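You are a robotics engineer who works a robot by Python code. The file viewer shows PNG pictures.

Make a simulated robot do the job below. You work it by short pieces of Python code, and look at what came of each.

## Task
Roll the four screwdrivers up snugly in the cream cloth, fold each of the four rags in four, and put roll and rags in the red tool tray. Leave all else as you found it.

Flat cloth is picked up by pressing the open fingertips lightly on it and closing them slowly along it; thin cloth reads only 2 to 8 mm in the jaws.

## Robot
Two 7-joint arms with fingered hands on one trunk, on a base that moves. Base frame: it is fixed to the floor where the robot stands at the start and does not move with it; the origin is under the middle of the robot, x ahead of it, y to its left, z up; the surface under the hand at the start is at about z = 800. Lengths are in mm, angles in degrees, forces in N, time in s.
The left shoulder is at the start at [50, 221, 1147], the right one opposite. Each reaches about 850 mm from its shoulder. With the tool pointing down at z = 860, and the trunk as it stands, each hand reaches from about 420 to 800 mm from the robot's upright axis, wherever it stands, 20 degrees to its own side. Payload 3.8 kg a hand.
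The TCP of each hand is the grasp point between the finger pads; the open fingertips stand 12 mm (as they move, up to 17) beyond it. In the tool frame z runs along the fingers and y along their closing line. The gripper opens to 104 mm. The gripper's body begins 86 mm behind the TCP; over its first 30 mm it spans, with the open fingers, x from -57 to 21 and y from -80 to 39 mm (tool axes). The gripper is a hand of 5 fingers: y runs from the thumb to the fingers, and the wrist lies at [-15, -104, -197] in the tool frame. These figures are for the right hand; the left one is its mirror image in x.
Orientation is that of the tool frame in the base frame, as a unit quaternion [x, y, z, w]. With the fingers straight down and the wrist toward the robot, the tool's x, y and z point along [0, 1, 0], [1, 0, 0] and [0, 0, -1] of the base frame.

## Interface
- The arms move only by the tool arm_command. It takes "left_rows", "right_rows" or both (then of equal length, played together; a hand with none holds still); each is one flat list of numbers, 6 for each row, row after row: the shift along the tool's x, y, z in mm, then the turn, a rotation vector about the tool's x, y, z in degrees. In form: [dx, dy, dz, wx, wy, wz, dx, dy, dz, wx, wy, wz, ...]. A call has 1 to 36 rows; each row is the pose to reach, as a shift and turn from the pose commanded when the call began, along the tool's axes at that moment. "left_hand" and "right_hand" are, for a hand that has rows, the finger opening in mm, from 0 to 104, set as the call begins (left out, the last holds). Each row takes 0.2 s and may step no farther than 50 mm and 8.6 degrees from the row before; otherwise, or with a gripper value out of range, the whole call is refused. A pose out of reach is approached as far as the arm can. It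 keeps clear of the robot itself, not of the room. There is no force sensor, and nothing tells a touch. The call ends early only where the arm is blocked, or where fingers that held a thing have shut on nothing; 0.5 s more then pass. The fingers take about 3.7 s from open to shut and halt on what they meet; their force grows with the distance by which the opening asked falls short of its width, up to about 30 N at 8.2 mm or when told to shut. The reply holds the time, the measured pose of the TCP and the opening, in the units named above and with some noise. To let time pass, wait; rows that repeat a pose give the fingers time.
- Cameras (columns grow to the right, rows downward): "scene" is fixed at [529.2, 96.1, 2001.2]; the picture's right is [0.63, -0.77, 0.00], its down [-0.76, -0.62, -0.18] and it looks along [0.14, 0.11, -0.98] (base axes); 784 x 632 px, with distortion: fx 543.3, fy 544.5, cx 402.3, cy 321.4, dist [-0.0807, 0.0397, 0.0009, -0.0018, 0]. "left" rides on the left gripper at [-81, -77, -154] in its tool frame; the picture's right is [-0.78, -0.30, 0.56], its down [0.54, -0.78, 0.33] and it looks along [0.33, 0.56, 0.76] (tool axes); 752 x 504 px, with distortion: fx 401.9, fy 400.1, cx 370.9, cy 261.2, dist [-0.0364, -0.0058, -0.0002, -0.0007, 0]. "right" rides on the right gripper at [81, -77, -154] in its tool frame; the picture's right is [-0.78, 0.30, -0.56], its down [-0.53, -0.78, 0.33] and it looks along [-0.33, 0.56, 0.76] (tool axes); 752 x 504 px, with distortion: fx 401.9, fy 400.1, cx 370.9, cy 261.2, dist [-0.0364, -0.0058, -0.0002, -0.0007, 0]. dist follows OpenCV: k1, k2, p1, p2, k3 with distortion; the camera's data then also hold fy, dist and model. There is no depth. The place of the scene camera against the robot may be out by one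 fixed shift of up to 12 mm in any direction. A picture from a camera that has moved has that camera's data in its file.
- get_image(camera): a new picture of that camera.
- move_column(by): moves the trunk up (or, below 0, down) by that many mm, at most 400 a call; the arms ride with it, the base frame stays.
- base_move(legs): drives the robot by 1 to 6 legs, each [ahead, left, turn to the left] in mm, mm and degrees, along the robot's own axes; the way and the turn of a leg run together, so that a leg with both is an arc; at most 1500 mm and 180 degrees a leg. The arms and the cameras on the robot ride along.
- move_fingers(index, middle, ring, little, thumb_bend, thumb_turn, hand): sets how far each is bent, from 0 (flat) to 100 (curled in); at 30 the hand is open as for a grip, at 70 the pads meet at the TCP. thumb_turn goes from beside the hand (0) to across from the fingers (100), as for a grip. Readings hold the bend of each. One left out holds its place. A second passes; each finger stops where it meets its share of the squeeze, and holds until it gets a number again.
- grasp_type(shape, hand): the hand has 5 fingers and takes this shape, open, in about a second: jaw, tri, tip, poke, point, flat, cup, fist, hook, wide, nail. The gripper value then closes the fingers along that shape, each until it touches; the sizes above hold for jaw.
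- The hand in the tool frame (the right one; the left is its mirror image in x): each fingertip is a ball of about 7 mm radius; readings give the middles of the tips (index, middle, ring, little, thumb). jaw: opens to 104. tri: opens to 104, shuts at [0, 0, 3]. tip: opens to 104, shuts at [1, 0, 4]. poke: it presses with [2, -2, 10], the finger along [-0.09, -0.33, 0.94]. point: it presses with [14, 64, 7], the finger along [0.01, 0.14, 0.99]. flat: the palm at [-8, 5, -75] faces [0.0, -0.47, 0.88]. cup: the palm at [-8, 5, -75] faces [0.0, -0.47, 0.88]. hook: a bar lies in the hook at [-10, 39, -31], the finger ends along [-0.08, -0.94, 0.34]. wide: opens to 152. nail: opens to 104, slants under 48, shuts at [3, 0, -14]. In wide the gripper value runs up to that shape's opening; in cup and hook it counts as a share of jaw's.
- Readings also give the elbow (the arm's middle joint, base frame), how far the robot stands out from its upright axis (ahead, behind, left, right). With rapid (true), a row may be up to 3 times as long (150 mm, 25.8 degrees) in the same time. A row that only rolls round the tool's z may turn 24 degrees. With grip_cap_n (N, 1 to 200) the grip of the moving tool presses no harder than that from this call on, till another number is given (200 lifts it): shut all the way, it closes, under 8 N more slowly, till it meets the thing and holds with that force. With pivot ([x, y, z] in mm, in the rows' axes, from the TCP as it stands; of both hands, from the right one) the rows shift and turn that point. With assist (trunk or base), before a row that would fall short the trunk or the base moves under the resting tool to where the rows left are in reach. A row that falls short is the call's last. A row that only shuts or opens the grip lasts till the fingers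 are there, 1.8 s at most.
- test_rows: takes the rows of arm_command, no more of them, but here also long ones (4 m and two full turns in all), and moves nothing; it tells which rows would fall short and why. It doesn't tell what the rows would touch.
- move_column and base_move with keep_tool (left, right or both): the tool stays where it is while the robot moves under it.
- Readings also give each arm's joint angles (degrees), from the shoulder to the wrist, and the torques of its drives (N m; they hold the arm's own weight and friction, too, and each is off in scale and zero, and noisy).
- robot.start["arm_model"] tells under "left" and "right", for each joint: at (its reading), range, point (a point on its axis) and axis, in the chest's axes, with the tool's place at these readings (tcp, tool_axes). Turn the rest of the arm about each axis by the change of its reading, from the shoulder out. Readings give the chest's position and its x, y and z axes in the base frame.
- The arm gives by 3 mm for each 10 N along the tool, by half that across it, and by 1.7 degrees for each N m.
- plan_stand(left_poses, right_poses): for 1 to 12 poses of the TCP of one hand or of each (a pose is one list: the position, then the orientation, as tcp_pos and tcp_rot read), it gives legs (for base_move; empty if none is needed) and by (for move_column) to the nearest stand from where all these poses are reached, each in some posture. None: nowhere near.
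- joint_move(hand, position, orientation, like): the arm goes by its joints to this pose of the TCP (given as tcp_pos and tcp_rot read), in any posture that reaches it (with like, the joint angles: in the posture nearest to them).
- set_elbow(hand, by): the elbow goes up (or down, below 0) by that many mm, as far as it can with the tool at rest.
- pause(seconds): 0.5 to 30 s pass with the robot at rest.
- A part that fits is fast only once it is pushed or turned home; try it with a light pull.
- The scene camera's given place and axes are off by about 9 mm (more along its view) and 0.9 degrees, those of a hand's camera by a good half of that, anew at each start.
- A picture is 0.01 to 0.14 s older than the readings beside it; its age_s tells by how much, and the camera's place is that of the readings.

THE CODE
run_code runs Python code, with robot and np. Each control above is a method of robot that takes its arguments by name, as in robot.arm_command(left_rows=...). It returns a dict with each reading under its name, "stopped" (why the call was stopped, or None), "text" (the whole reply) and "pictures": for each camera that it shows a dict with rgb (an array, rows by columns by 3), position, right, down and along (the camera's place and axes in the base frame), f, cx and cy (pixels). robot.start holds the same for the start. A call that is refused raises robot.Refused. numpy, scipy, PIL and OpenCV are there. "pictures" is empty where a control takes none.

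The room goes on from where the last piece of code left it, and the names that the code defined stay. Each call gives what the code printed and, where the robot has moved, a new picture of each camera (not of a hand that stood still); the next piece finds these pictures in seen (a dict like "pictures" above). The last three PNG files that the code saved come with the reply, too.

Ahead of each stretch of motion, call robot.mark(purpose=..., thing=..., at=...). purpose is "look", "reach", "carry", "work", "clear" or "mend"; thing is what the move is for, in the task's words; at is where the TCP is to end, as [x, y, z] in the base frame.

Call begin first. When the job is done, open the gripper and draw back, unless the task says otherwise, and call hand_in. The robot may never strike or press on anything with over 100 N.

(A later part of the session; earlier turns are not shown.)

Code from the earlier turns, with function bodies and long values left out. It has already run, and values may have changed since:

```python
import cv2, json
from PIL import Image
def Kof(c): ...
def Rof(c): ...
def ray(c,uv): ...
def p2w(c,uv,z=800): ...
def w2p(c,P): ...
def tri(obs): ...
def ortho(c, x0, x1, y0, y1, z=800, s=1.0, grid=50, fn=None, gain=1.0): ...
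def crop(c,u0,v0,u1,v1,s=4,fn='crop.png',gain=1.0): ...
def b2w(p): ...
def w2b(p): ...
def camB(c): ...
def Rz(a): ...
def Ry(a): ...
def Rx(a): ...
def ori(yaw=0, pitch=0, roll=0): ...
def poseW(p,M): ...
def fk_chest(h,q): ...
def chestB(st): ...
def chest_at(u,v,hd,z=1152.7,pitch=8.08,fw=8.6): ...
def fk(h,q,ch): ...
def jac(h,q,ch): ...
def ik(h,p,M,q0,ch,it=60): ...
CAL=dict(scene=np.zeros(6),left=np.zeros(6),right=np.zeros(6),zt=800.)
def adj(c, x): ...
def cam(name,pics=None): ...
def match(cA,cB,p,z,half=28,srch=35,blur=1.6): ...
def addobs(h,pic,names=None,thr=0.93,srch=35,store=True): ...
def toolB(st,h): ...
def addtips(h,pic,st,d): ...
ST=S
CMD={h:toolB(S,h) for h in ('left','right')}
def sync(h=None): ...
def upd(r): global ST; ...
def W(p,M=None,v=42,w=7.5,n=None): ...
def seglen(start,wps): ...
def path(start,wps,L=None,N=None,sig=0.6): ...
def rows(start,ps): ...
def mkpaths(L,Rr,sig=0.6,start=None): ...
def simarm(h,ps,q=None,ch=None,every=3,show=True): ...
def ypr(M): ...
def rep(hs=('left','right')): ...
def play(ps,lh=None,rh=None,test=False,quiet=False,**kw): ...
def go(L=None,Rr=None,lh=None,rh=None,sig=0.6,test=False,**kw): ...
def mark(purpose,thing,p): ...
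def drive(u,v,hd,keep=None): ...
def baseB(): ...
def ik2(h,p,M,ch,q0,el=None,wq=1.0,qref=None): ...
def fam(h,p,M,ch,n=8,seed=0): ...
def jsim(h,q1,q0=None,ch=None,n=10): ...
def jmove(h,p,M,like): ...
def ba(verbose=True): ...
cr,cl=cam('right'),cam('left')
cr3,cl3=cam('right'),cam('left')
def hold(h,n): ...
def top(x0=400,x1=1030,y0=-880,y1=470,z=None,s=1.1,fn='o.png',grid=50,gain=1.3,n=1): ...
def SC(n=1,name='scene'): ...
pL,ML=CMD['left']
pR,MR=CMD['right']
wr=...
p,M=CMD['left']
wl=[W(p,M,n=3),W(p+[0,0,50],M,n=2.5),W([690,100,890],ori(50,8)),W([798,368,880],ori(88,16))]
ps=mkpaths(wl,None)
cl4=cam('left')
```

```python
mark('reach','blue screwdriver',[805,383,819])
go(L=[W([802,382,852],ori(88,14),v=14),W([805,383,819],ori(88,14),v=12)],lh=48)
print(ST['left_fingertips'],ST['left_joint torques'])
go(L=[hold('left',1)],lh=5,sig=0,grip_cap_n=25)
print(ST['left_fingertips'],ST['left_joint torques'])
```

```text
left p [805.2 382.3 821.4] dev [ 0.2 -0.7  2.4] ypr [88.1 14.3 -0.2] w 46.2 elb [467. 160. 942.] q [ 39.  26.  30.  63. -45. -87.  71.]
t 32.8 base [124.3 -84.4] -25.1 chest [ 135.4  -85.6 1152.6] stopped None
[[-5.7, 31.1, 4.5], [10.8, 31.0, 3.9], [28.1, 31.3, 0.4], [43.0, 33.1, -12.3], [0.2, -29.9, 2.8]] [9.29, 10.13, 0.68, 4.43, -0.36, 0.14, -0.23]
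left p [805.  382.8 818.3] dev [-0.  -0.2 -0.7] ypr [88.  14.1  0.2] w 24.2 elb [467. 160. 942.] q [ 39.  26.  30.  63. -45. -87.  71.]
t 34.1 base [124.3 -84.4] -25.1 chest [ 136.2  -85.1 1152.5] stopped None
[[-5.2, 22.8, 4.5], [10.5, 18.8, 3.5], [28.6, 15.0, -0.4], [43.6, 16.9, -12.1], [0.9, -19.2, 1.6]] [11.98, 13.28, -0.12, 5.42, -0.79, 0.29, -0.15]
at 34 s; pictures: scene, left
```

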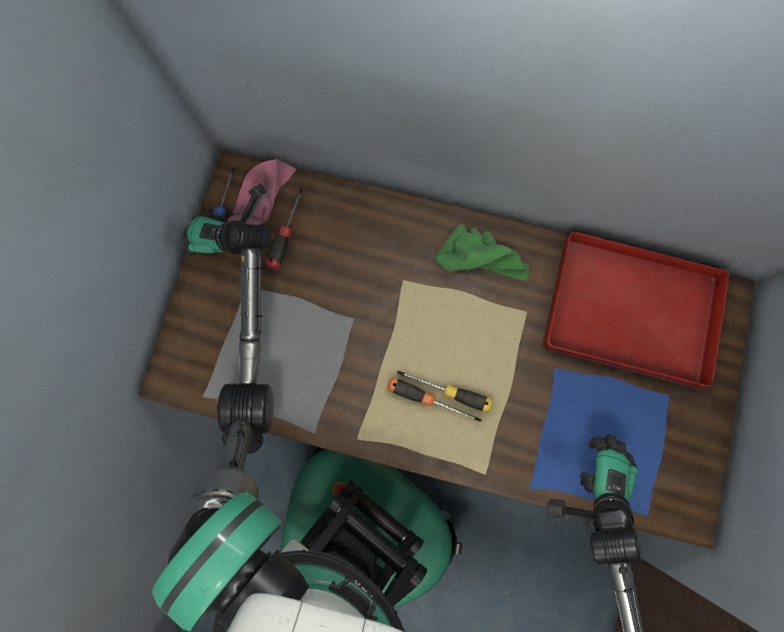

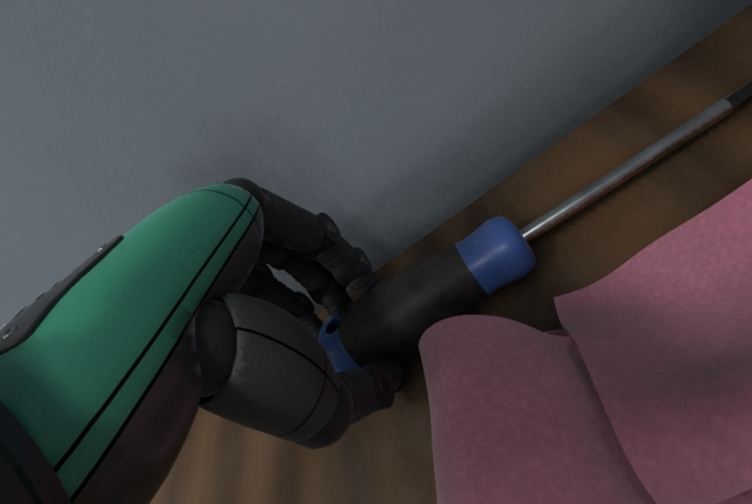

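```python
mark('carry','blue screwdriver',[638,-115,845])
p,M=CMD['left']
wl=[W(p+[-8,-2,35],M,v=18),W(p+[-50,-25,80],ori(88,12),v=30),W([660,60,880],ori(25,6)),W([640,-115,848],ori(-3,2))]
ps=mkpaths(wl,None); simarm('left',ps['left']); play(ps,test=True)
play(ps)
print(ST['left_fingertips'])
top(420,850,-400,0,z=825,s=2,grid=25)
```

```text
left 0 [802.7 382.4 828.9] q [ 39.  26.  30.  65. -45. -88.  70.] err 0.2 0.0 elb [466. 161. 942.] wr [782. 234. 995.]
left 3 [768.9 364.6 883.6] q [ 35.  24.  32.  82. -44. -98.  60.] err 0.0 0.0 elb [451. 158. 927.] wr [ 748.  220. 1053.]
left 6 [729.5 277.9 893.9] q [  24.   15.   29.  107.  -38. -102.   48.] err 0.0 0.0 elb [398. 136. 888.] wr [ 672.  151. 1069.]
left 9 [695.9 172.6 887.2] q [  15.    8.   21.  124.  -31. -102.   38.] err 0.2 0.0 elb [343. 117. 865.] wr [ 600.   82. 1068.]
left 12 [663.3  66.5 879.7] q [   8.    4.    9.  134.  -25. -100.   31.] err 0.2 0.0 elb [304. 106. 856.] wr [ 545.   23. 1065.]
left 15 [647.  -53.8 859.2] q [ 10.   1.  -5. 130. -22. -97.  28.] err 0.0 0.0 elb [303.  86. 856.] wr [ 530.  -53. 1050.]
left 17 [ 640. -115.  848.] q [ 13.  -0. -11. 124. -20. -95.  26.] err 0.0 0.0 elb [311.  70. 859.] wr [ 530.  -94. 1041.]
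18 rows: every row is in reach
left fingertips at the last pose, as now bent (base frame): [[652.0, 172.0, 845.0], [642.0, 186.0, 846.0], [631.0, 200.0, 848.0], [627.0, 214.0, 861.0], [610.0, 162.0, 845.0]]
left p [ 639.4 -115.1  847.1] dev [-0.6 -0.1 -0.9] ypr [-3.   1.9  0. ] w 21.2 elb [350. 120. 867.] q [ 16.  13. -17. 124. -11. -98.  38.]
t 38.2 base [124.3 -84.4] -25.1 chest [ 136.5  -85.  1152.7] stopped None
[[-7.6, 21.7, 4.7], [12.4, 17.0, 2.8], [28.0, 13.1, 0.0], [42.3, 15.6, -12.1], [-0.2, -18.8, 2.0]]
at 38 s; pictures: scene, left, o.png
```

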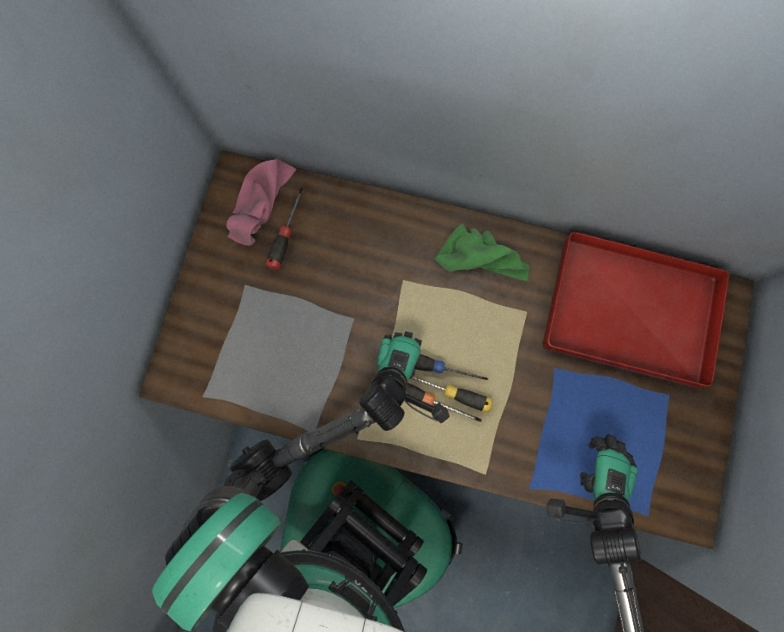

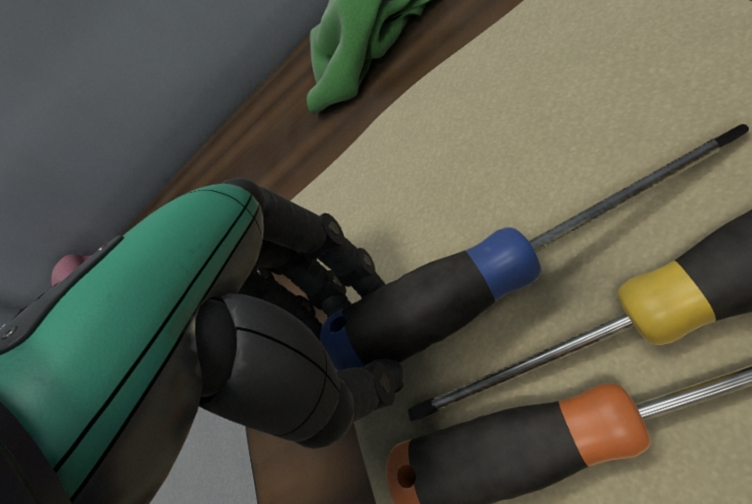

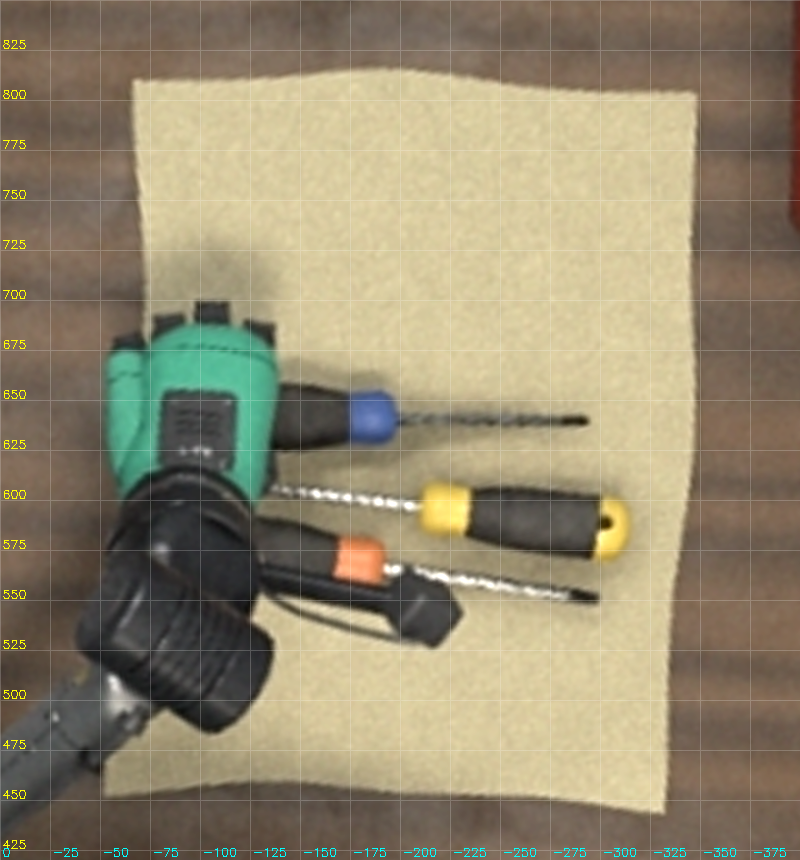

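```python
c=cam('scene');cl5=cam('left')
print('tip',tri([(c,(487,378.7)),(cl5,(746,128.5))]),'neck',tri([(c,(445,368)),(cl5,(534,245))]),'ye tip',tri([(c,(398,373)),(cl5,(411,414))]))
go(L=[W([641,-111,823],ori(-5,0),v=12),W([631,-111,821],ori(-7,0),v=9)])
top(420,850,-400,0,z=815,s=2,grid=25)
```

```text
tip (array([ 642.1, -295.8,  803.8]), [array([-0.2, -0.3]), array([2.5, 0. ])]) neck (array([ 640. , -197.9,  831.2]), [array([-1.1, -0.2]), array([ 4.5, -3.5])]) ye tip (array([ 607.8, -104.7,  817.7]), [array([ 0.1, -0.2]), array([0. , 0.9])])
left p [ 631.1 -110.8  821.4] dev [0.1 0.2 0.4] ypr [-6.9 -0.1  0.1] w 21.0 elb [337. 136. 865.] q [ 12.  14. -16. 124.  -7. -94.  35.]
t 39.5 base [124.3 -84.4] -25.1 chest [ 136.2  -85.2 1152.8] stopped None
at 40 s; pictures: scene, left, o.png
```

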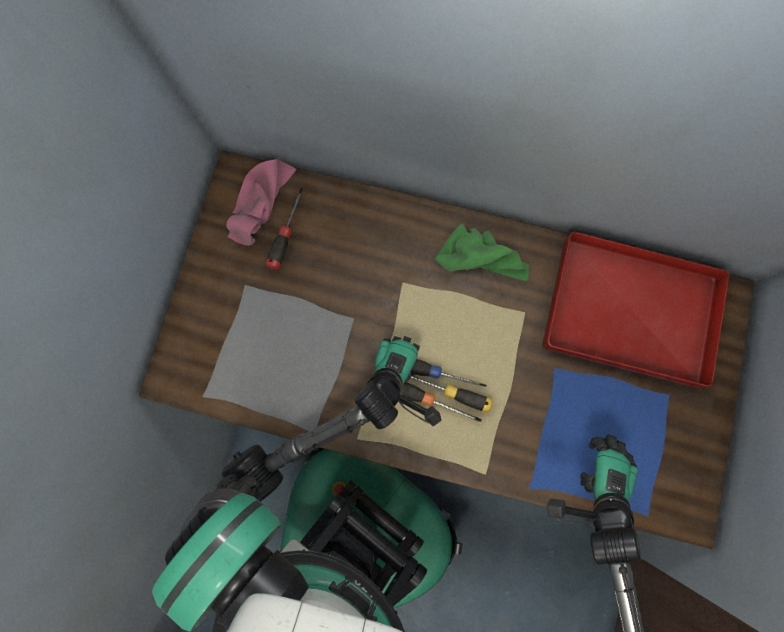

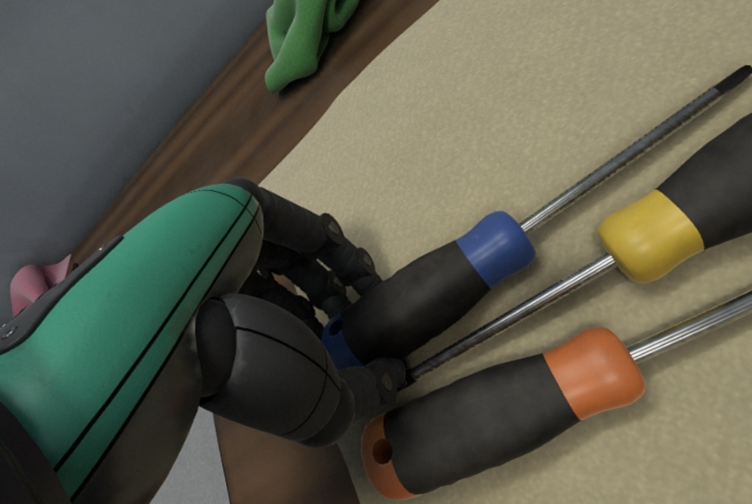

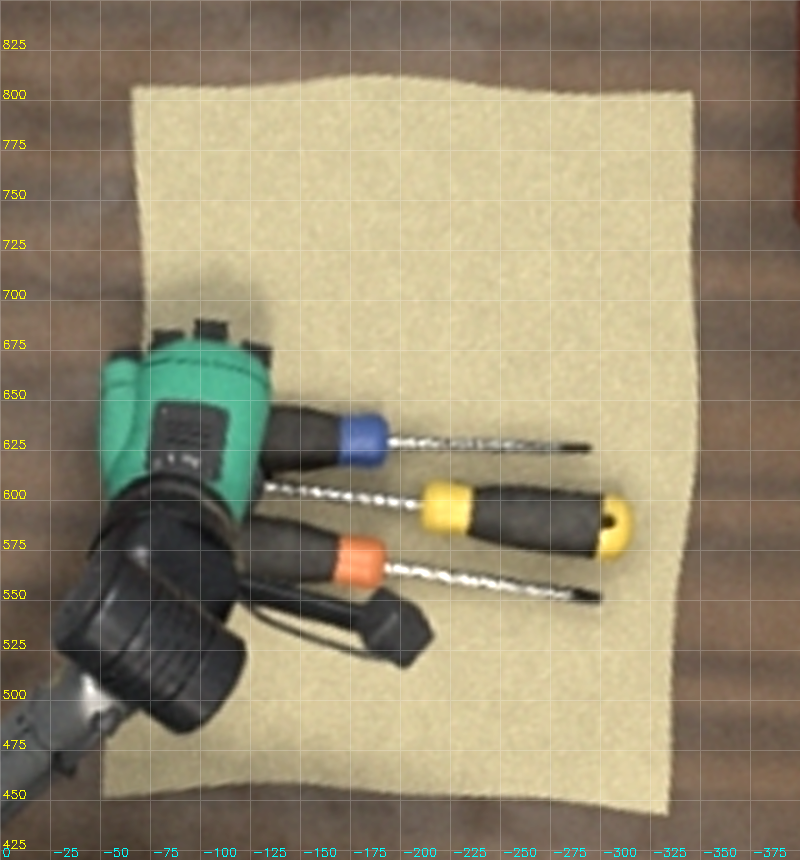

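```python
mark('reach','red screwdriver',[830,223,865])
p,M=CMD['left']
wl=[W(p+[0,0,-1],M,n=3),W(p+[0,0,50],M,n=2.5),W([730,60,890],ori(-45,0)),W([828,222,865],ori(-95,0))]
ps=mkpaths(wl,None); q=simarm('left',ps['left']); play(ps,test=True)
print(ik('left',np.array([830,223,818]),ori(-95,0),q,chestB(ST)))
```

```text
left 0 [ 631.  -111.   820.8] q [ 12.  14. -16. 124.  -7. -94.  35.] err 0.0 0.0 elb [336. 135. 865.] wr [ 529.  -83. 1018.]
left 3 [ 631.  -111.   829.1] q [ 13.  14. -16. 125.  -7. -95.  35.] err 0.1 0.0 elb [340. 133. 866.] wr [ 529.  -83. 1026.]
left 6 [645.7 -85.6 873.2] q [ 16.  17.  -9. 128.   3. -99.  26.] err 0.0 0.0 elb [363. 141. 874.] wr [ 547.  -48. 1071.]
left 9 [701.2  10.3 884.5] q [ 14.  28.  13. 120.  36. -92.  -3.] err 0.0 0.0 elb [378. 202. 897.] wr [ 623.   81. 1082.]
left 12 [750.6  94.  884.7] q [ 20.  38.  21.  98.  59. -92. -36.] err 0.1 0.0 elb [413. 235. 934.] wr [ 704.  189. 1082.]
left 15 [792.8 163.8 874. ] q [ 37.  47.  13.  67.  69. -98. -70.] err 0.0 0.0 elb [466. 243. 989.] wr [ 784.  269. 1071.]
left 18 [828. 222. 865.] q [  72.   48.   -8.   20.   61. -102. -108.] err 6.0 1.9 elb [ 529.  212. 1087.] wr [ 840.  320. 1065.]
19 rows: left hand would fall short: row 19 (row 19: the arm is stretched; short by 9.0 mm and 2.0 degrees; the last pose is in reach with the trunk moved by -50.0 mm; with assist the robot looks for a place from which the rows are in reach)
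left fingertips at the last pose, as now bent (base frame): [[655.0, 530.0, 861.0], [672.0, 542.0, 861.0], [685.0, 551.0, 865.0], [699.0, 554.0, 877.0], [647.0, 571.0, 863.0]]
(array([  66.1,   47.5,   -6.6,   20.1,   63.1,  -96.6, -110.2]), np.float64(10.492480977025124), np.float64(3.3612276522267996), array([[ 236.7,   35.5, 1147.4],
       [ 266.1,   97.9, 1147.5],
       [ 339.1,  134.8, 1116.2],
       [ 524.4,  211.3, 1066.7],
       [ 619.2,  254.4, 1034.3],
       [ 832.6,  317.7, 1020.7],
       [ 832.5,  285.7,  975.9]]))
at 40 s; pictures: scene
```

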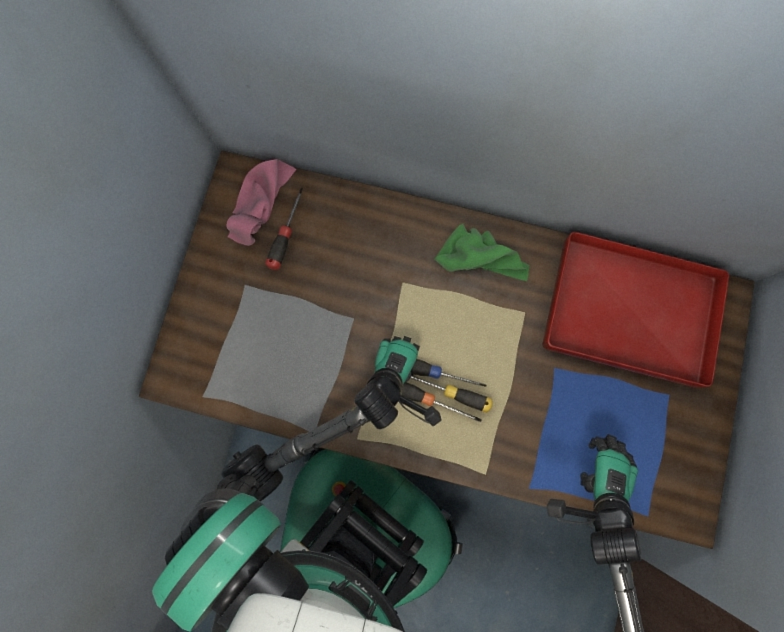

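```python
wl=[W(p+[0,0,-1],M,n=3),W(p+[0,0,50],M,n=2.5),W([730,60,890],ori(-45,0,6)),W([818,222,860],ori(-95,0,12))]
ps=mkpaths(wl,None); q=simarm('left',ps['left'],every=6); play(ps,test=True)
print(ik('left',np.array([826,223,818]),ori(-95,0,12),q,chestB(ST))[:3])
play(ps,lh=42)
cl6=cam('left'); ortho(cl6,720,1000,120,320,z=816,s=3,grid=25,fn='o2.png',gain=1.8)
top(420,850,-400,0,z=815,s=2,grid=25)
```

```text
left 0 [ 631.  -111.   820.8] q [ 12.  14. -16. 124.  -7. -94.  35.] err 0.0 0.0 elb [336. 135. 865.] wr [ 529.  -83. 1018.]
left 6 [646.2 -84.8 873.4] q [ 16.  17.  -9. 128.   3. -99.  26.] err 0.0 0.0 elb [364. 142. 874.] wr [ 546.  -50. 1070.]
left 12 [748.5  94.1 883.7] q [ 15.  38.  21. 105.  56. -87. -36.] err 0.1 0.0 elb [396. 245. 930.] wr [ 680.  176. 1080.]
left 18 [818. 222. 860.] q [  45.   52.    7.   49.   73.  -98. -103.] err 0.0 0.0 elb [ 482.  252. 1023.] wr [ 801.  328. 1056.]
19 rows: every row is in reach
left fingertips at the last pose, as now bent (base frame): [[647.0, 526.0, 854.0], [663.0, 537.0, 858.0], [676.0, 546.0, 866.0], [687.0, 548.0, 880.0], [639.0, 567.0, 858.0]]
(array([  48.8,   49.6,    3.7,   38.4,   71. ,  -93.7, -110.1]), np.float64(0.015632478828844488), np.float64(0.002433441515281854))
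left p [818.3 221.7 859.7] dev [ 0.3 -0.3 -0.3] ypr [-95.2   0.4  12.1] w 42.0 elb [ 483.  253. 1023.] q [  45.   52.    7.   48.   74.  -98. -104.]
t 44.7 base [124.3 -84.4] -25.1 chest [ 136.5  -85.1 1152.8] stopped None
at 45 s; pictures: scene, left, o2.png, o.png
```

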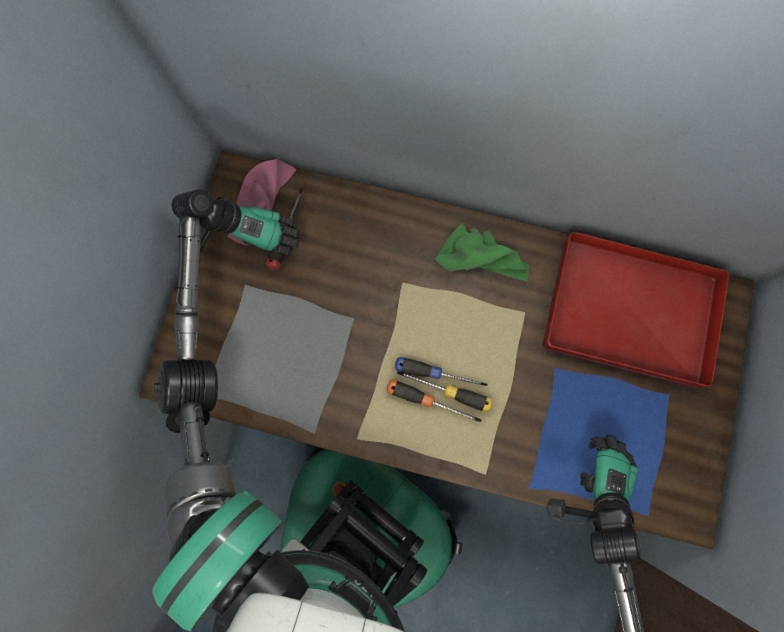

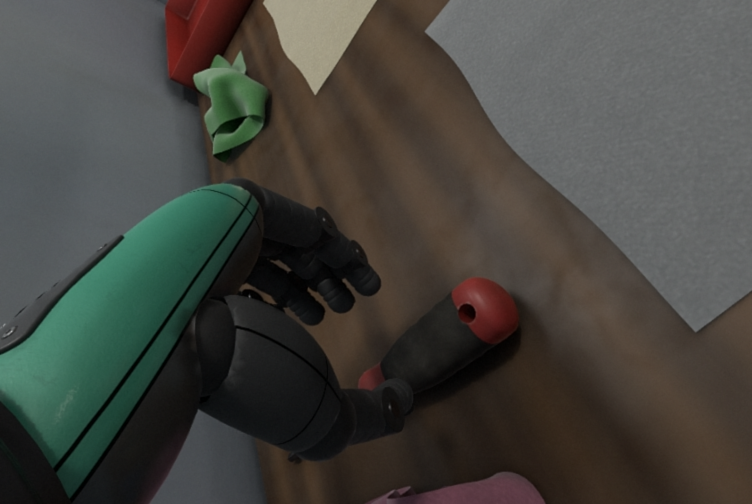

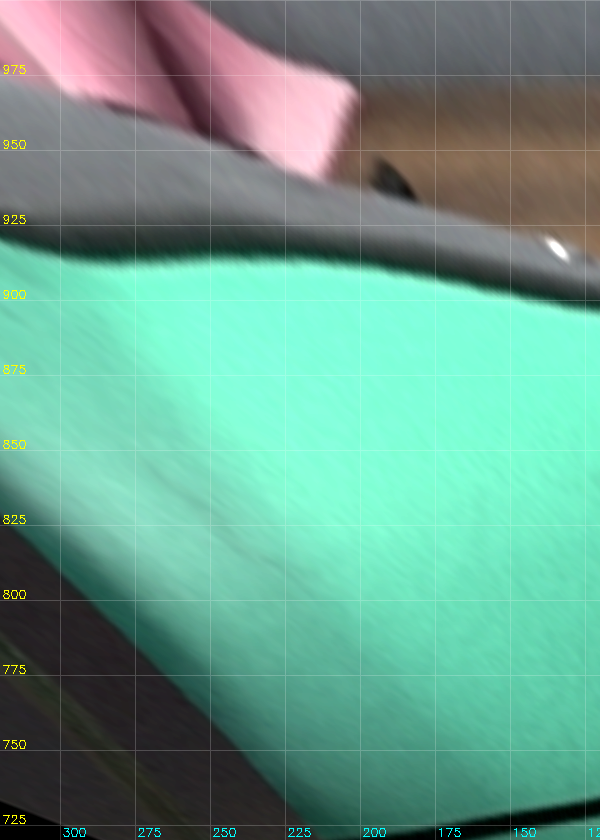

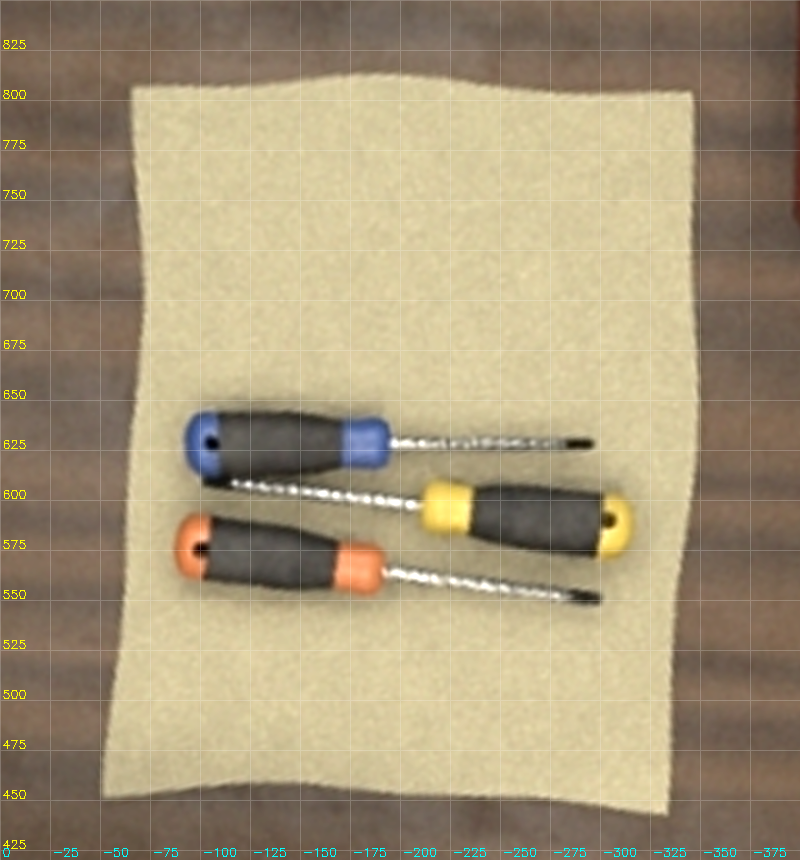

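```python
def HC(name,n=1): return cam(name,{name:SC(n,name)})
P5=dict(seen); cl6=cam('left')
e=p2w(cl6,[(486,310),(372,385)],816); print('red',e,'gFL',p2w(cl6,(696,331),801),'gFR',p2w(cl6,(425,32),801))
vv=e[0,1]+(826-e[0,0])*np.tan(np.radians(-5)); print(vv)
assert abs(vv-223)<10
go(L=[W([824,vv,842],ori(-95,0,11),v=10),W([826,vv,817],ori(-95,0,11),v=11)],lh=54,quiet=True)
go(L=[hold('left',1)],lh=5,sig=0,grip_cap_n=22)
print(ST['left_fingertips'],ST['left_joint torques'])
```

```text
red [[782.  227.9 816. ]
 [866.7 218.9 816. ]] gFL [722.3 281.8 801. ] gFR [706.4  22.8 801. ]
224.02112315732313
left p [825.8 223.7 816.3] dev [-0.2 -0.4 -0.7] ypr [-95.1   0.1  10.8] w 23.0 elb [ 498.  234. 1030.] q [  51.   49.    2.   35.   70.  -94. -111.]
t 47.7 base [124.3 -84.4] -25.1 chest [ 136.2  -85.2 1152.8] stopped None
[[-5.9, 20.8, 4.8], [11.0, 19.0, 4.1], [27.2, 14.4, 0.7], [43.5, 15.4, -11.8], [-0.9, -19.9, 2.2]] [12.12, 12.64, 3.84, 4.3, 0.64, -0.03, -0.18]
at 48 s; pictures: scene, left
```

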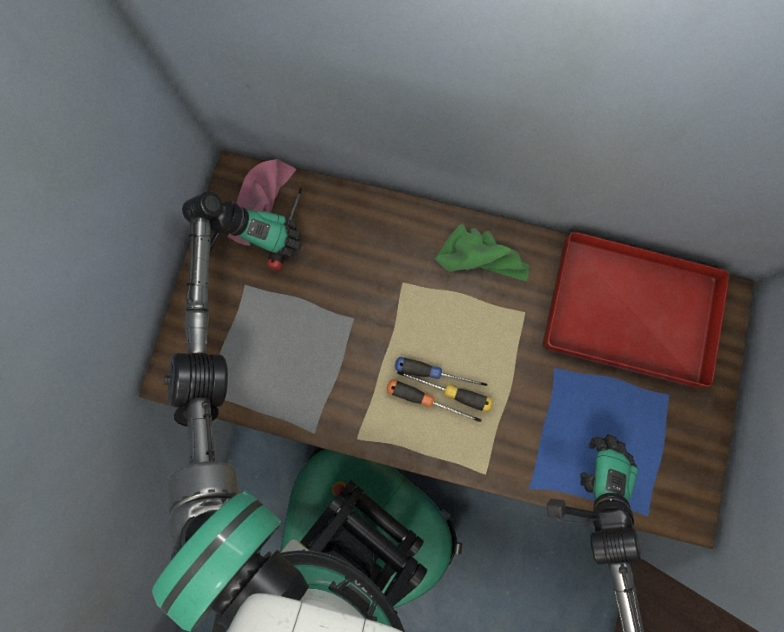

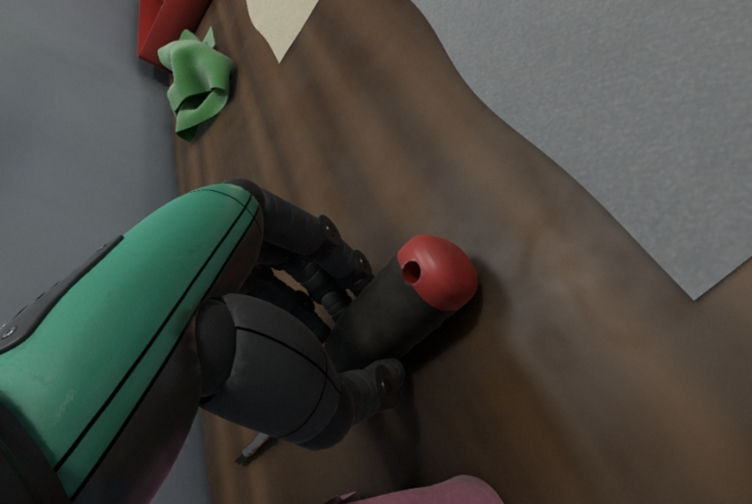

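```python
mark('carry','red screwdriver',[652,-256,821])
p,M=CMD['left']
wl=[W(p+[-10,-5,40],M,v=22),W([735,0,885],ori(-50,0,11)),W([660,-256,862],ori(-4,0,11)),W([659,-256,823],ori(-4,0,11),v=14),W([650,-256,820.5],ori(-5,0,11),v=9)]
ps=mkpaths(wl,None); q=simarm('left',ps['left'],every=6); play(ps,test=True)
play(ps)
top(420,850,-400,0,z=815,s=2,grid=25)
```

```text
left 0 [823.1 222.5 828.4] q [  49.   50.    4.   40.   71.  -95. -108.] err 0.0 0.0 elb [ 492.  240. 1026.] wr [ 809.  329. 1025.]
left 6 [758.   62.1 877.1] q [ 18.  40.  14. 103.  57. -83. -40.] err 0.0 0.0 elb [408. 246. 938.] wr [ 690.  144. 1074.]
left 12 [ 687.8 -161.1  870.5] q [ 33.  15. -24. 110.  -1. -98.  23.] err 0.0 0.0 elb [426.  93. 902.] wr [ 582. -145. 1067.]
left 18 [ 654.3 -256.   822.4] q [  39.   -1.  -36.   90.  -19. -100.   45.] err 0.1 0.0 elb [411.   7. 909.] wr [ 548. -271. 1019.]
left 19 [ 650.  -256.   820.5] q [  38.   -0.  -36.   91.  -19. -100.   45.] err 0.0 0.0 elb [408.   9. 907.] wr [ 544. -270. 1017.]
20 rows: every row is in reach
left fingertips at the last pose, as now bent (base frame): [[718.0, 48.0, 814.0], [711.0, 62.0, 818.0], [702.0, 75.0, 825.0], [697.0, 88.0, 840.0], [678.0, 38.0, 818.0]]
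left p [ 649.9 -256.5  819.6] dev [-0.1 -0.5 -0.9] ypr [-5.   0.  11.2] w 21.0 elb [423.  18. 913.] q [  40.    2.  -40.   90.  -15. -101.   49.]
t 52.2 base [124.3 -84.4] -25.1 chest [ 136.3  -85.4 1152.8] stopped None
at 52 s; pictures: scene, left, o.png
```

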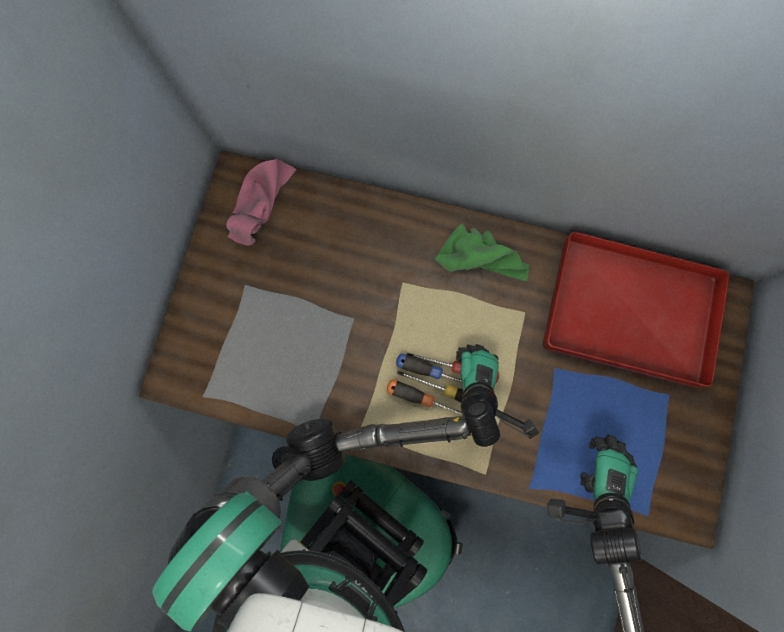

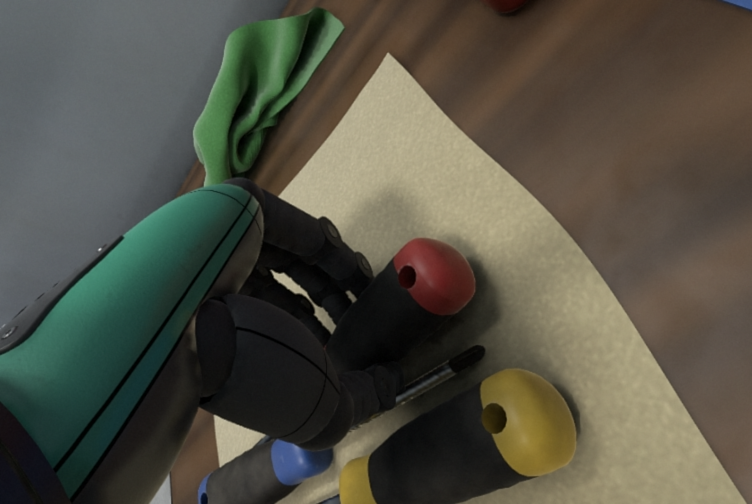

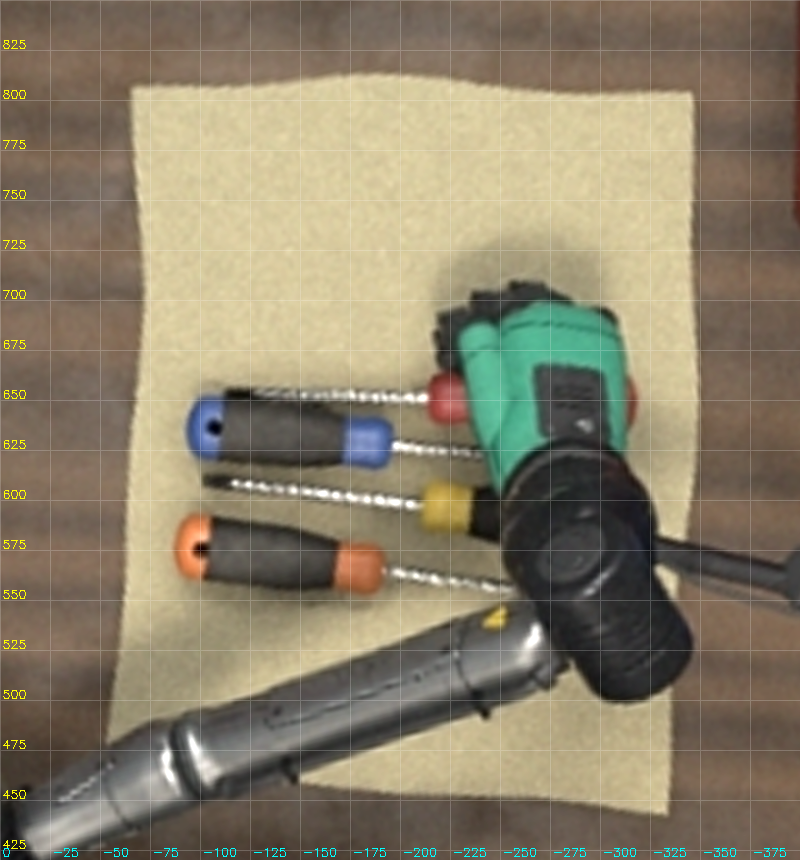

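```python
mark('clear','red screwdriver',[630,-240,885])
p,M=CMD['left']
go(L=[W(p+[0,0,-1],M,n=3),W(p+[0,0,40],M,n=2),W([615,-225,888],ori(-15,0,3),n=2)],lh=40)
mark('reach','cream cloth',[600,-130,888])
drive(80,-198,-1.5)
top(420,850,-400,0,z=812,s=2,grid=25)
```

```text
left p [ 614.8 -225.1  887.5] dev [-0.2 -0.1 -0.5] ypr [-15.   -0.    3.1] w 40.0 elb [430.  69. 906.] q [  37.   12.  -36.  114.   -2. -106.   43.]
t 55.2 base [124.3 -84.4] -25.1 chest [ 136.2  -85.6 1152.8] stopped None
leg [   8.1 -125.7] 23.78594360481196
left p [ 610.6 -138.1  887.6] dev [0. 0. 0.] ypr [ 8.9 -0.2  3. ] w 40.0 elb [323.  55. 906.] q [  37.   12.  -36.  114.   -2. -106.   43.]
right p [ 639.7 -437.1  900.1] dev [0. 0. 0.] ypr [16.2  3.   0.1] w 45.8 elb [ 281. -689. 1145.] q [  99.   68. -101.  113.   62.  -47.   39.]
t 57.0 base [ 105.  -202.8] -1.4 chest [ 116.  -204.4 1152.8] stopped None
at 57 s; pictures: scene, right, left, o.png
```

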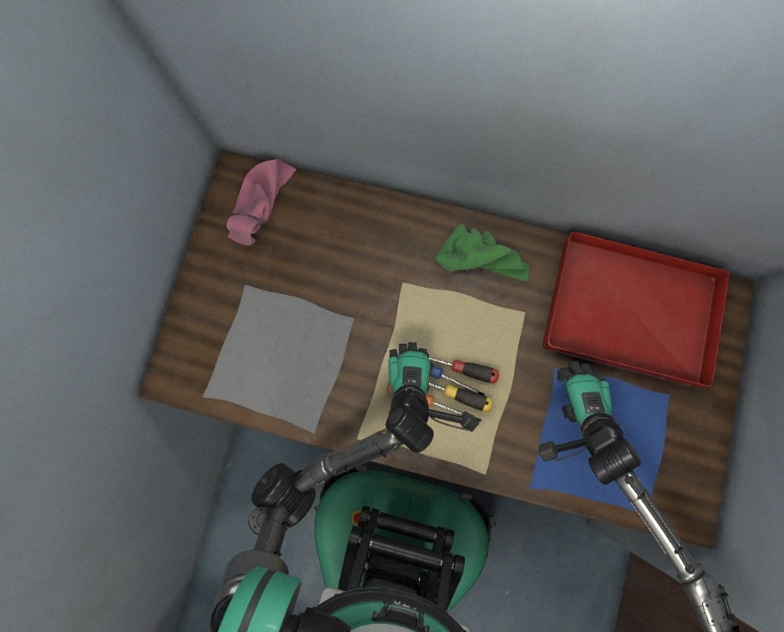

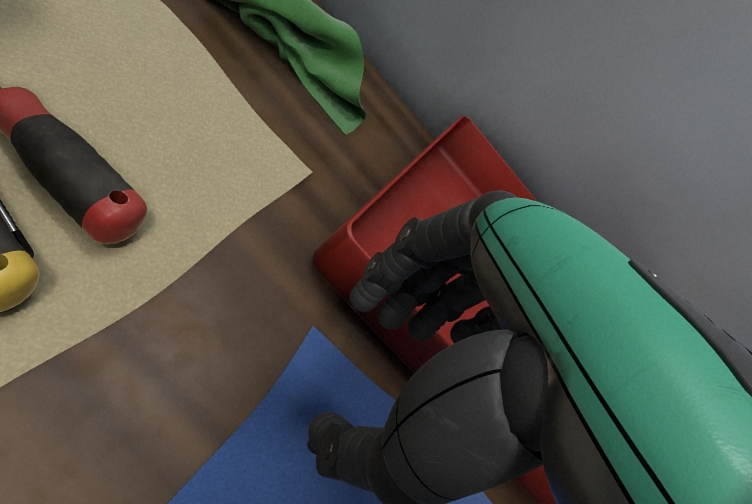

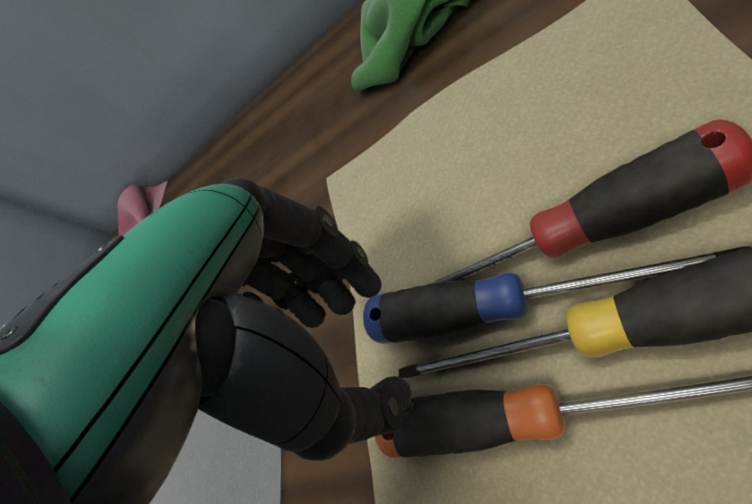

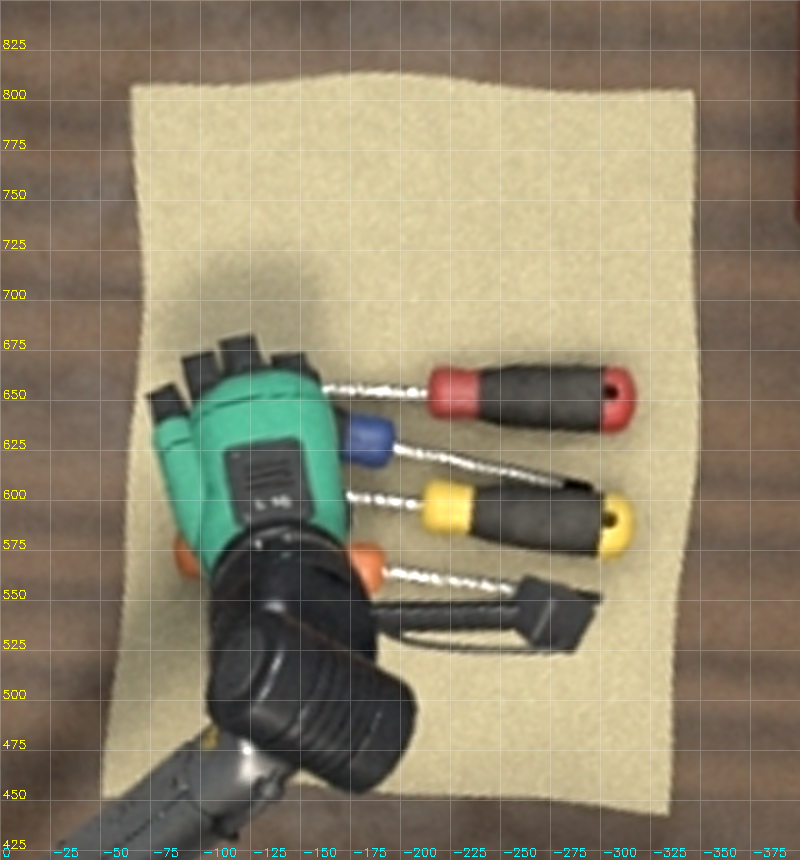

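```python
def drive(u,v,hd,keep=None):
    b=baseB(); d=(Rz(b[2]).T@np.array([u-b[0],v-b[1],0]))[:2]; t=np.radians(hd-b[2])
    if abs(t)>1e-3:
        V=np.array([[np.sin(t),-(1-np.cos(t))],[1-np.cos(t),np.sin(t)]])/t; d=np.linalg.solve(V,d)
    print('leg',d[:2],hd-b[2])
    kw=dict(keep_tool=keep) if keep else {}
    r=upd(robot.base_move(legs=[[float(d[0]),float(d[1]),float(hd-b[2])]],**kw))
    if r['stopped']: print(r['text'])
    sync(); rep(); return r
mark('reach','cream cloth',[482,-75,835])
wl=[W([500,-80,870],ori(-1,0),v=35),W([482,-75,835],ori(-1,0),v=20)]
wr=[W([495,-335,870],ori(0,0),v=35),W([474,-315,835],ori(-1,0),v=20)]
ps=mkpaths(wl,wr); simarm('left',ps['left']);simarm('right',ps['right']); play(ps,test=True)
play(ps,lh=36,rh=36)
def tips(h):
    p,M=toolB(ST,h); return p+np.array(ST[h+'_fingertips'])@M.T
def hview(h,half=70,z=None,fn=None,s=4,c0=None,gain=1.6):
    c=HC(h); p=toolB(ST,h)[0] if c0 is None else c0; z=z or CAL['zt']+1
    x0,x1,y0,y1=round(p[0])-half,round(p[0])+half,round(p[1])-half,round(p[1])+half
    im=ortho(c,x0,x1,y0,y1,z=z,s=s,grid=20,gain=gain)
    for t in tips(h): cv2.circle(im,(int((y1-t[1])*s),int((x1-t[0])*s)),int(7*s),(255,0,0),1)
    if fn: Image.fromarray(im).save(fn)
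    return im
def hv2(**k): Image.fromarray(np.hstack([hview('left',**k),hview('right',**k)])).save('hv.png')
hv2()
print(ST['left_joint torques'],ST['right_joint torques'])
```

```text
left 0 [ 599.3 -132.2  885.8] q [  35.   14.  -35.  117.   -1. -106.   43.] err 0.0 0.0 elb [313.  64. 901.] wr [ 496. -141. 1084.]
left 3 [ 540.8 -101.4  876.5] q [  23.   22.  -31.  132.    4. -104.   40.] err 0.0 0.0 elb [259. 110. 888.] wr [ 436.  -95. 1074.]
left 6 [493.2 -78.2 856.2] q [ 18.  39. -33. 141.  13. -97.  49.] err 4.5 1.0 elb [228. 184. 917.] wr [ 396.  -64. 1054.]
left 7 [486.2 -76.2 843.1] q [ 25.  49. -43. 141.  17. -92.  60.] err 5.7 1.2 elb [247. 221. 957.] wr [ 391.  -63. 1040.]
left 8 [482. -75. 835.] q [ 35.  56. -55. 141.  20. -88.  69.] err 6.2 1.2 elb [266. 242. 992.] wr [ 387.  -62. 1032.]
right 0 [ 624.9 -426.6  897. ] q [  99.   68. -101.  117.   58.  -49.   45.] err 0.0 0.0 elb [ 280. -690. 1144.] wr [ 519. -470. 1089.]
right 3 [ 548.4 -372.6  881.1] q [  96.   66. -102.  133.   43.  -65.   72.] err 0.1 0.0 elb [ 289. -685. 1136.] wr [ 442. -399. 1076.]
right 6 [ 487.1 -327.4  856.3] q [  91.   57. -104.  141.   34.  -79.   92.] err 0.0 0.0 elb [ 325. -660. 1117.] wr [ 383. -342. 1054.]
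right 8 [ 474. -315.  835.] q [  88.   53. -107.  141.   29.  -82.   96.] err 0.0 0.0 elb [ 337. -648. 1104.] wr [ 369. -328. 1032.]
9 rows: every row is in reach
left fingertips at the last pose, as now bent (base frame): [[495.0, 142.0, 831.0], [488.0, 158.0, 831.0], [481.0, 173.0, 835.0], [477.0, 188.0, 847.0], [443.0, 125.0, 832.0]]
right fingertips at the last pose, as now bent (base frame): [[588.0, -66.0, 831.0], [595.0, -81.0, 831.0], [603.0, -96.0, 835.0], [611.0, -109.0, 847.0], [534.0, -96.0, 832.0]]
left p [481.7 -75.9 835.2] dev [-0.3 -0.9  0.2] ypr [-0.7 -0.1  0.1] w 37.0 elb [175. 158. 892.] q [  5.  32. -27. 143.   4. -93.  41.]
right p [ 474.1 -315.6  835.2] dev [ 0.1 -0.6  0.2] ypr [-1.1  0.3 -0.1] w 36.5 elb [ 337. -649. 1101.] q [  87.   53. -106.  141.   28.  -82.   96.]
t 59.3 base [ 105.  -203.1] -1.4 chest [ 116.1 -205.4 1153. ] stopped None
[5.57, 2.37, 4.22, 4.65, -0.35, 0.5, -0.16] [8.59, 0.85, 5.34, 2.28, -0.94, -0.15, 0.08]
at 59 s; pictures: scene, right, left, hv.png
```

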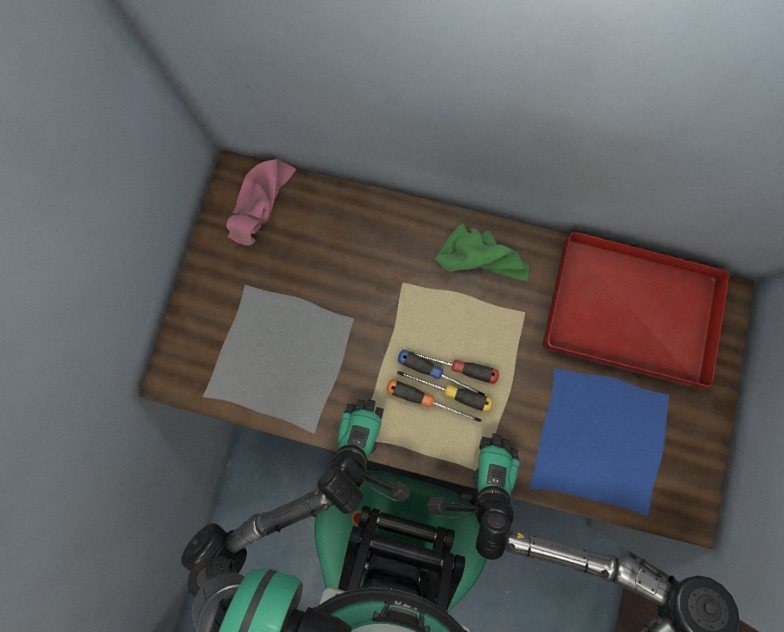

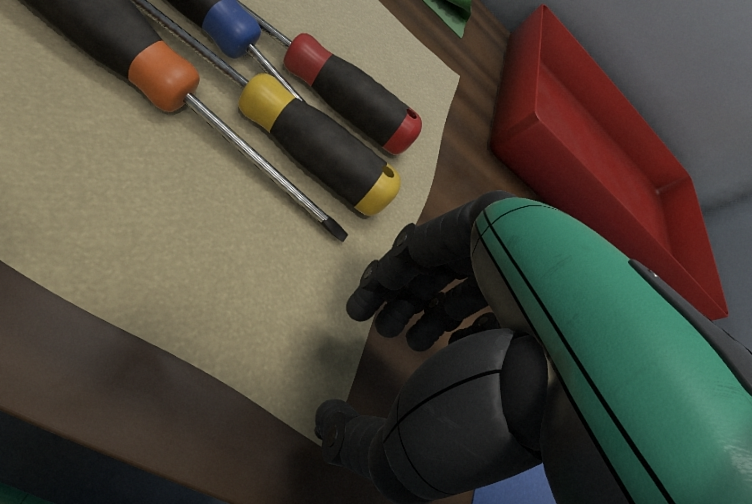

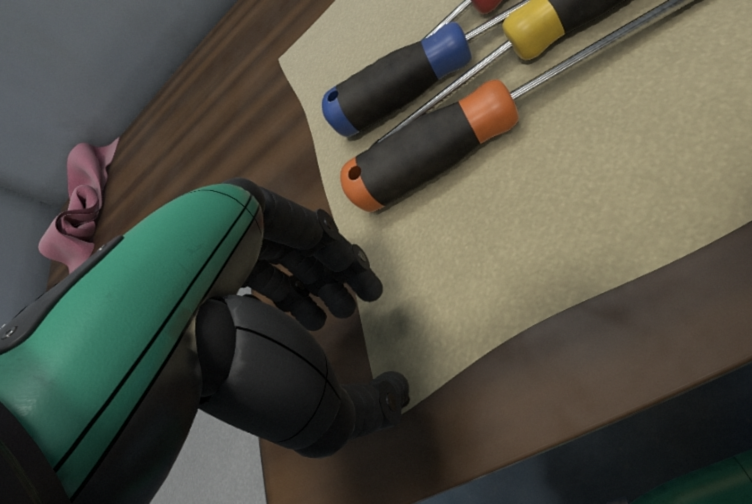

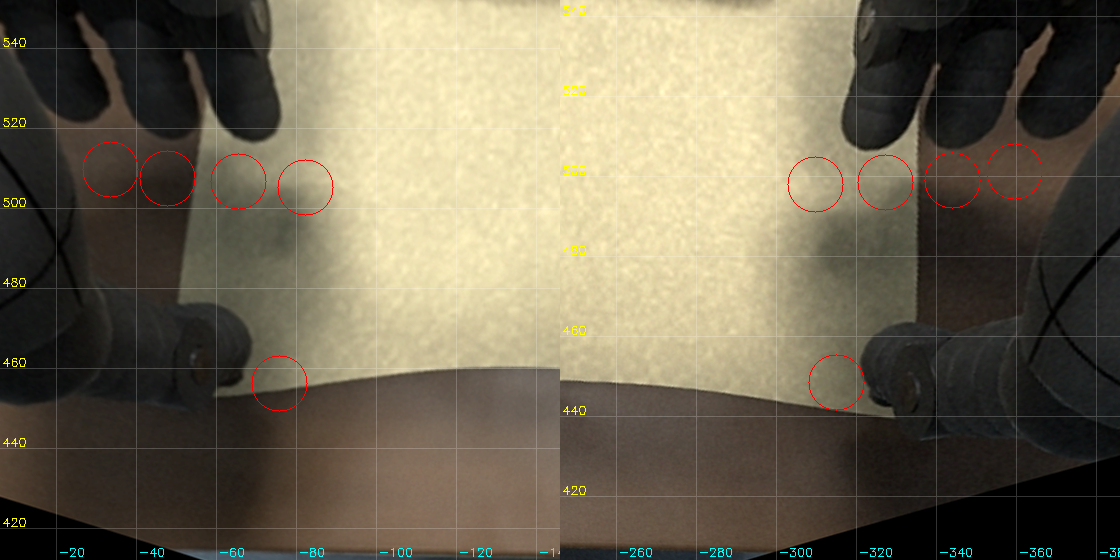

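```python
def tq(): print('tq L',np.array(ST['left_joint torques']).round(2).tolist(),'R',np.array(ST['right_joint torques']).round(2).tolist())
mark('reach','cream cloth',[485,-75,813])
go(L=[W([485,-75,820],v=12),W([485,-75,813],v=5)],Rr=[W([471,-315,820],v=12),W([471,-315,813],v=5)])
tq(); print(tips('left'),tips('right'))
```

```text
left p [485.2 -76.  813.7] dev [ 0.2 -1.   0.7] ypr [-0.7 -0.   0. ] w 37.2 elb [167. 161. 893.] q [  3.  33. -27. 140.   2. -89.  42.]
right p [ 471.3 -316.2  812.8] dev [ 0.3 -1.2 -0.2] ypr [-1.   0.2 -0.1] w 36.5 elb [ 337. -647. 1089.] q [  84.   53. -108.  139.   24.  -81.   97.]
t 60.6 base [ 105.  -203.1] -1.4 chest [ 116.  -205.6 1153. ] stopped None
tq L [3.93, 3.6, 3.69, 4.63, -0.32, 0.42, -0.18] R [8.33, 0.94, 5.26, 2.14, -0.96, -0.11, 0.09]
[[509.4 -82.3 809.5]
 [510.2 -65.8 809.2]
 [511.  -47.9 813.3]
 [513.  -33.8 826. ]
 [459.5 -76.  812.3]] [[ 496.3 -310.8  808.4]
 [ 495.6 -327.8  810.8]
 [ 496.2 -344.6  812.9]
 [ 498.5 -360.   824.9]
 [ 445.5 -315.9  809.2]]
at 61 s; pictures: scene, right, left
```

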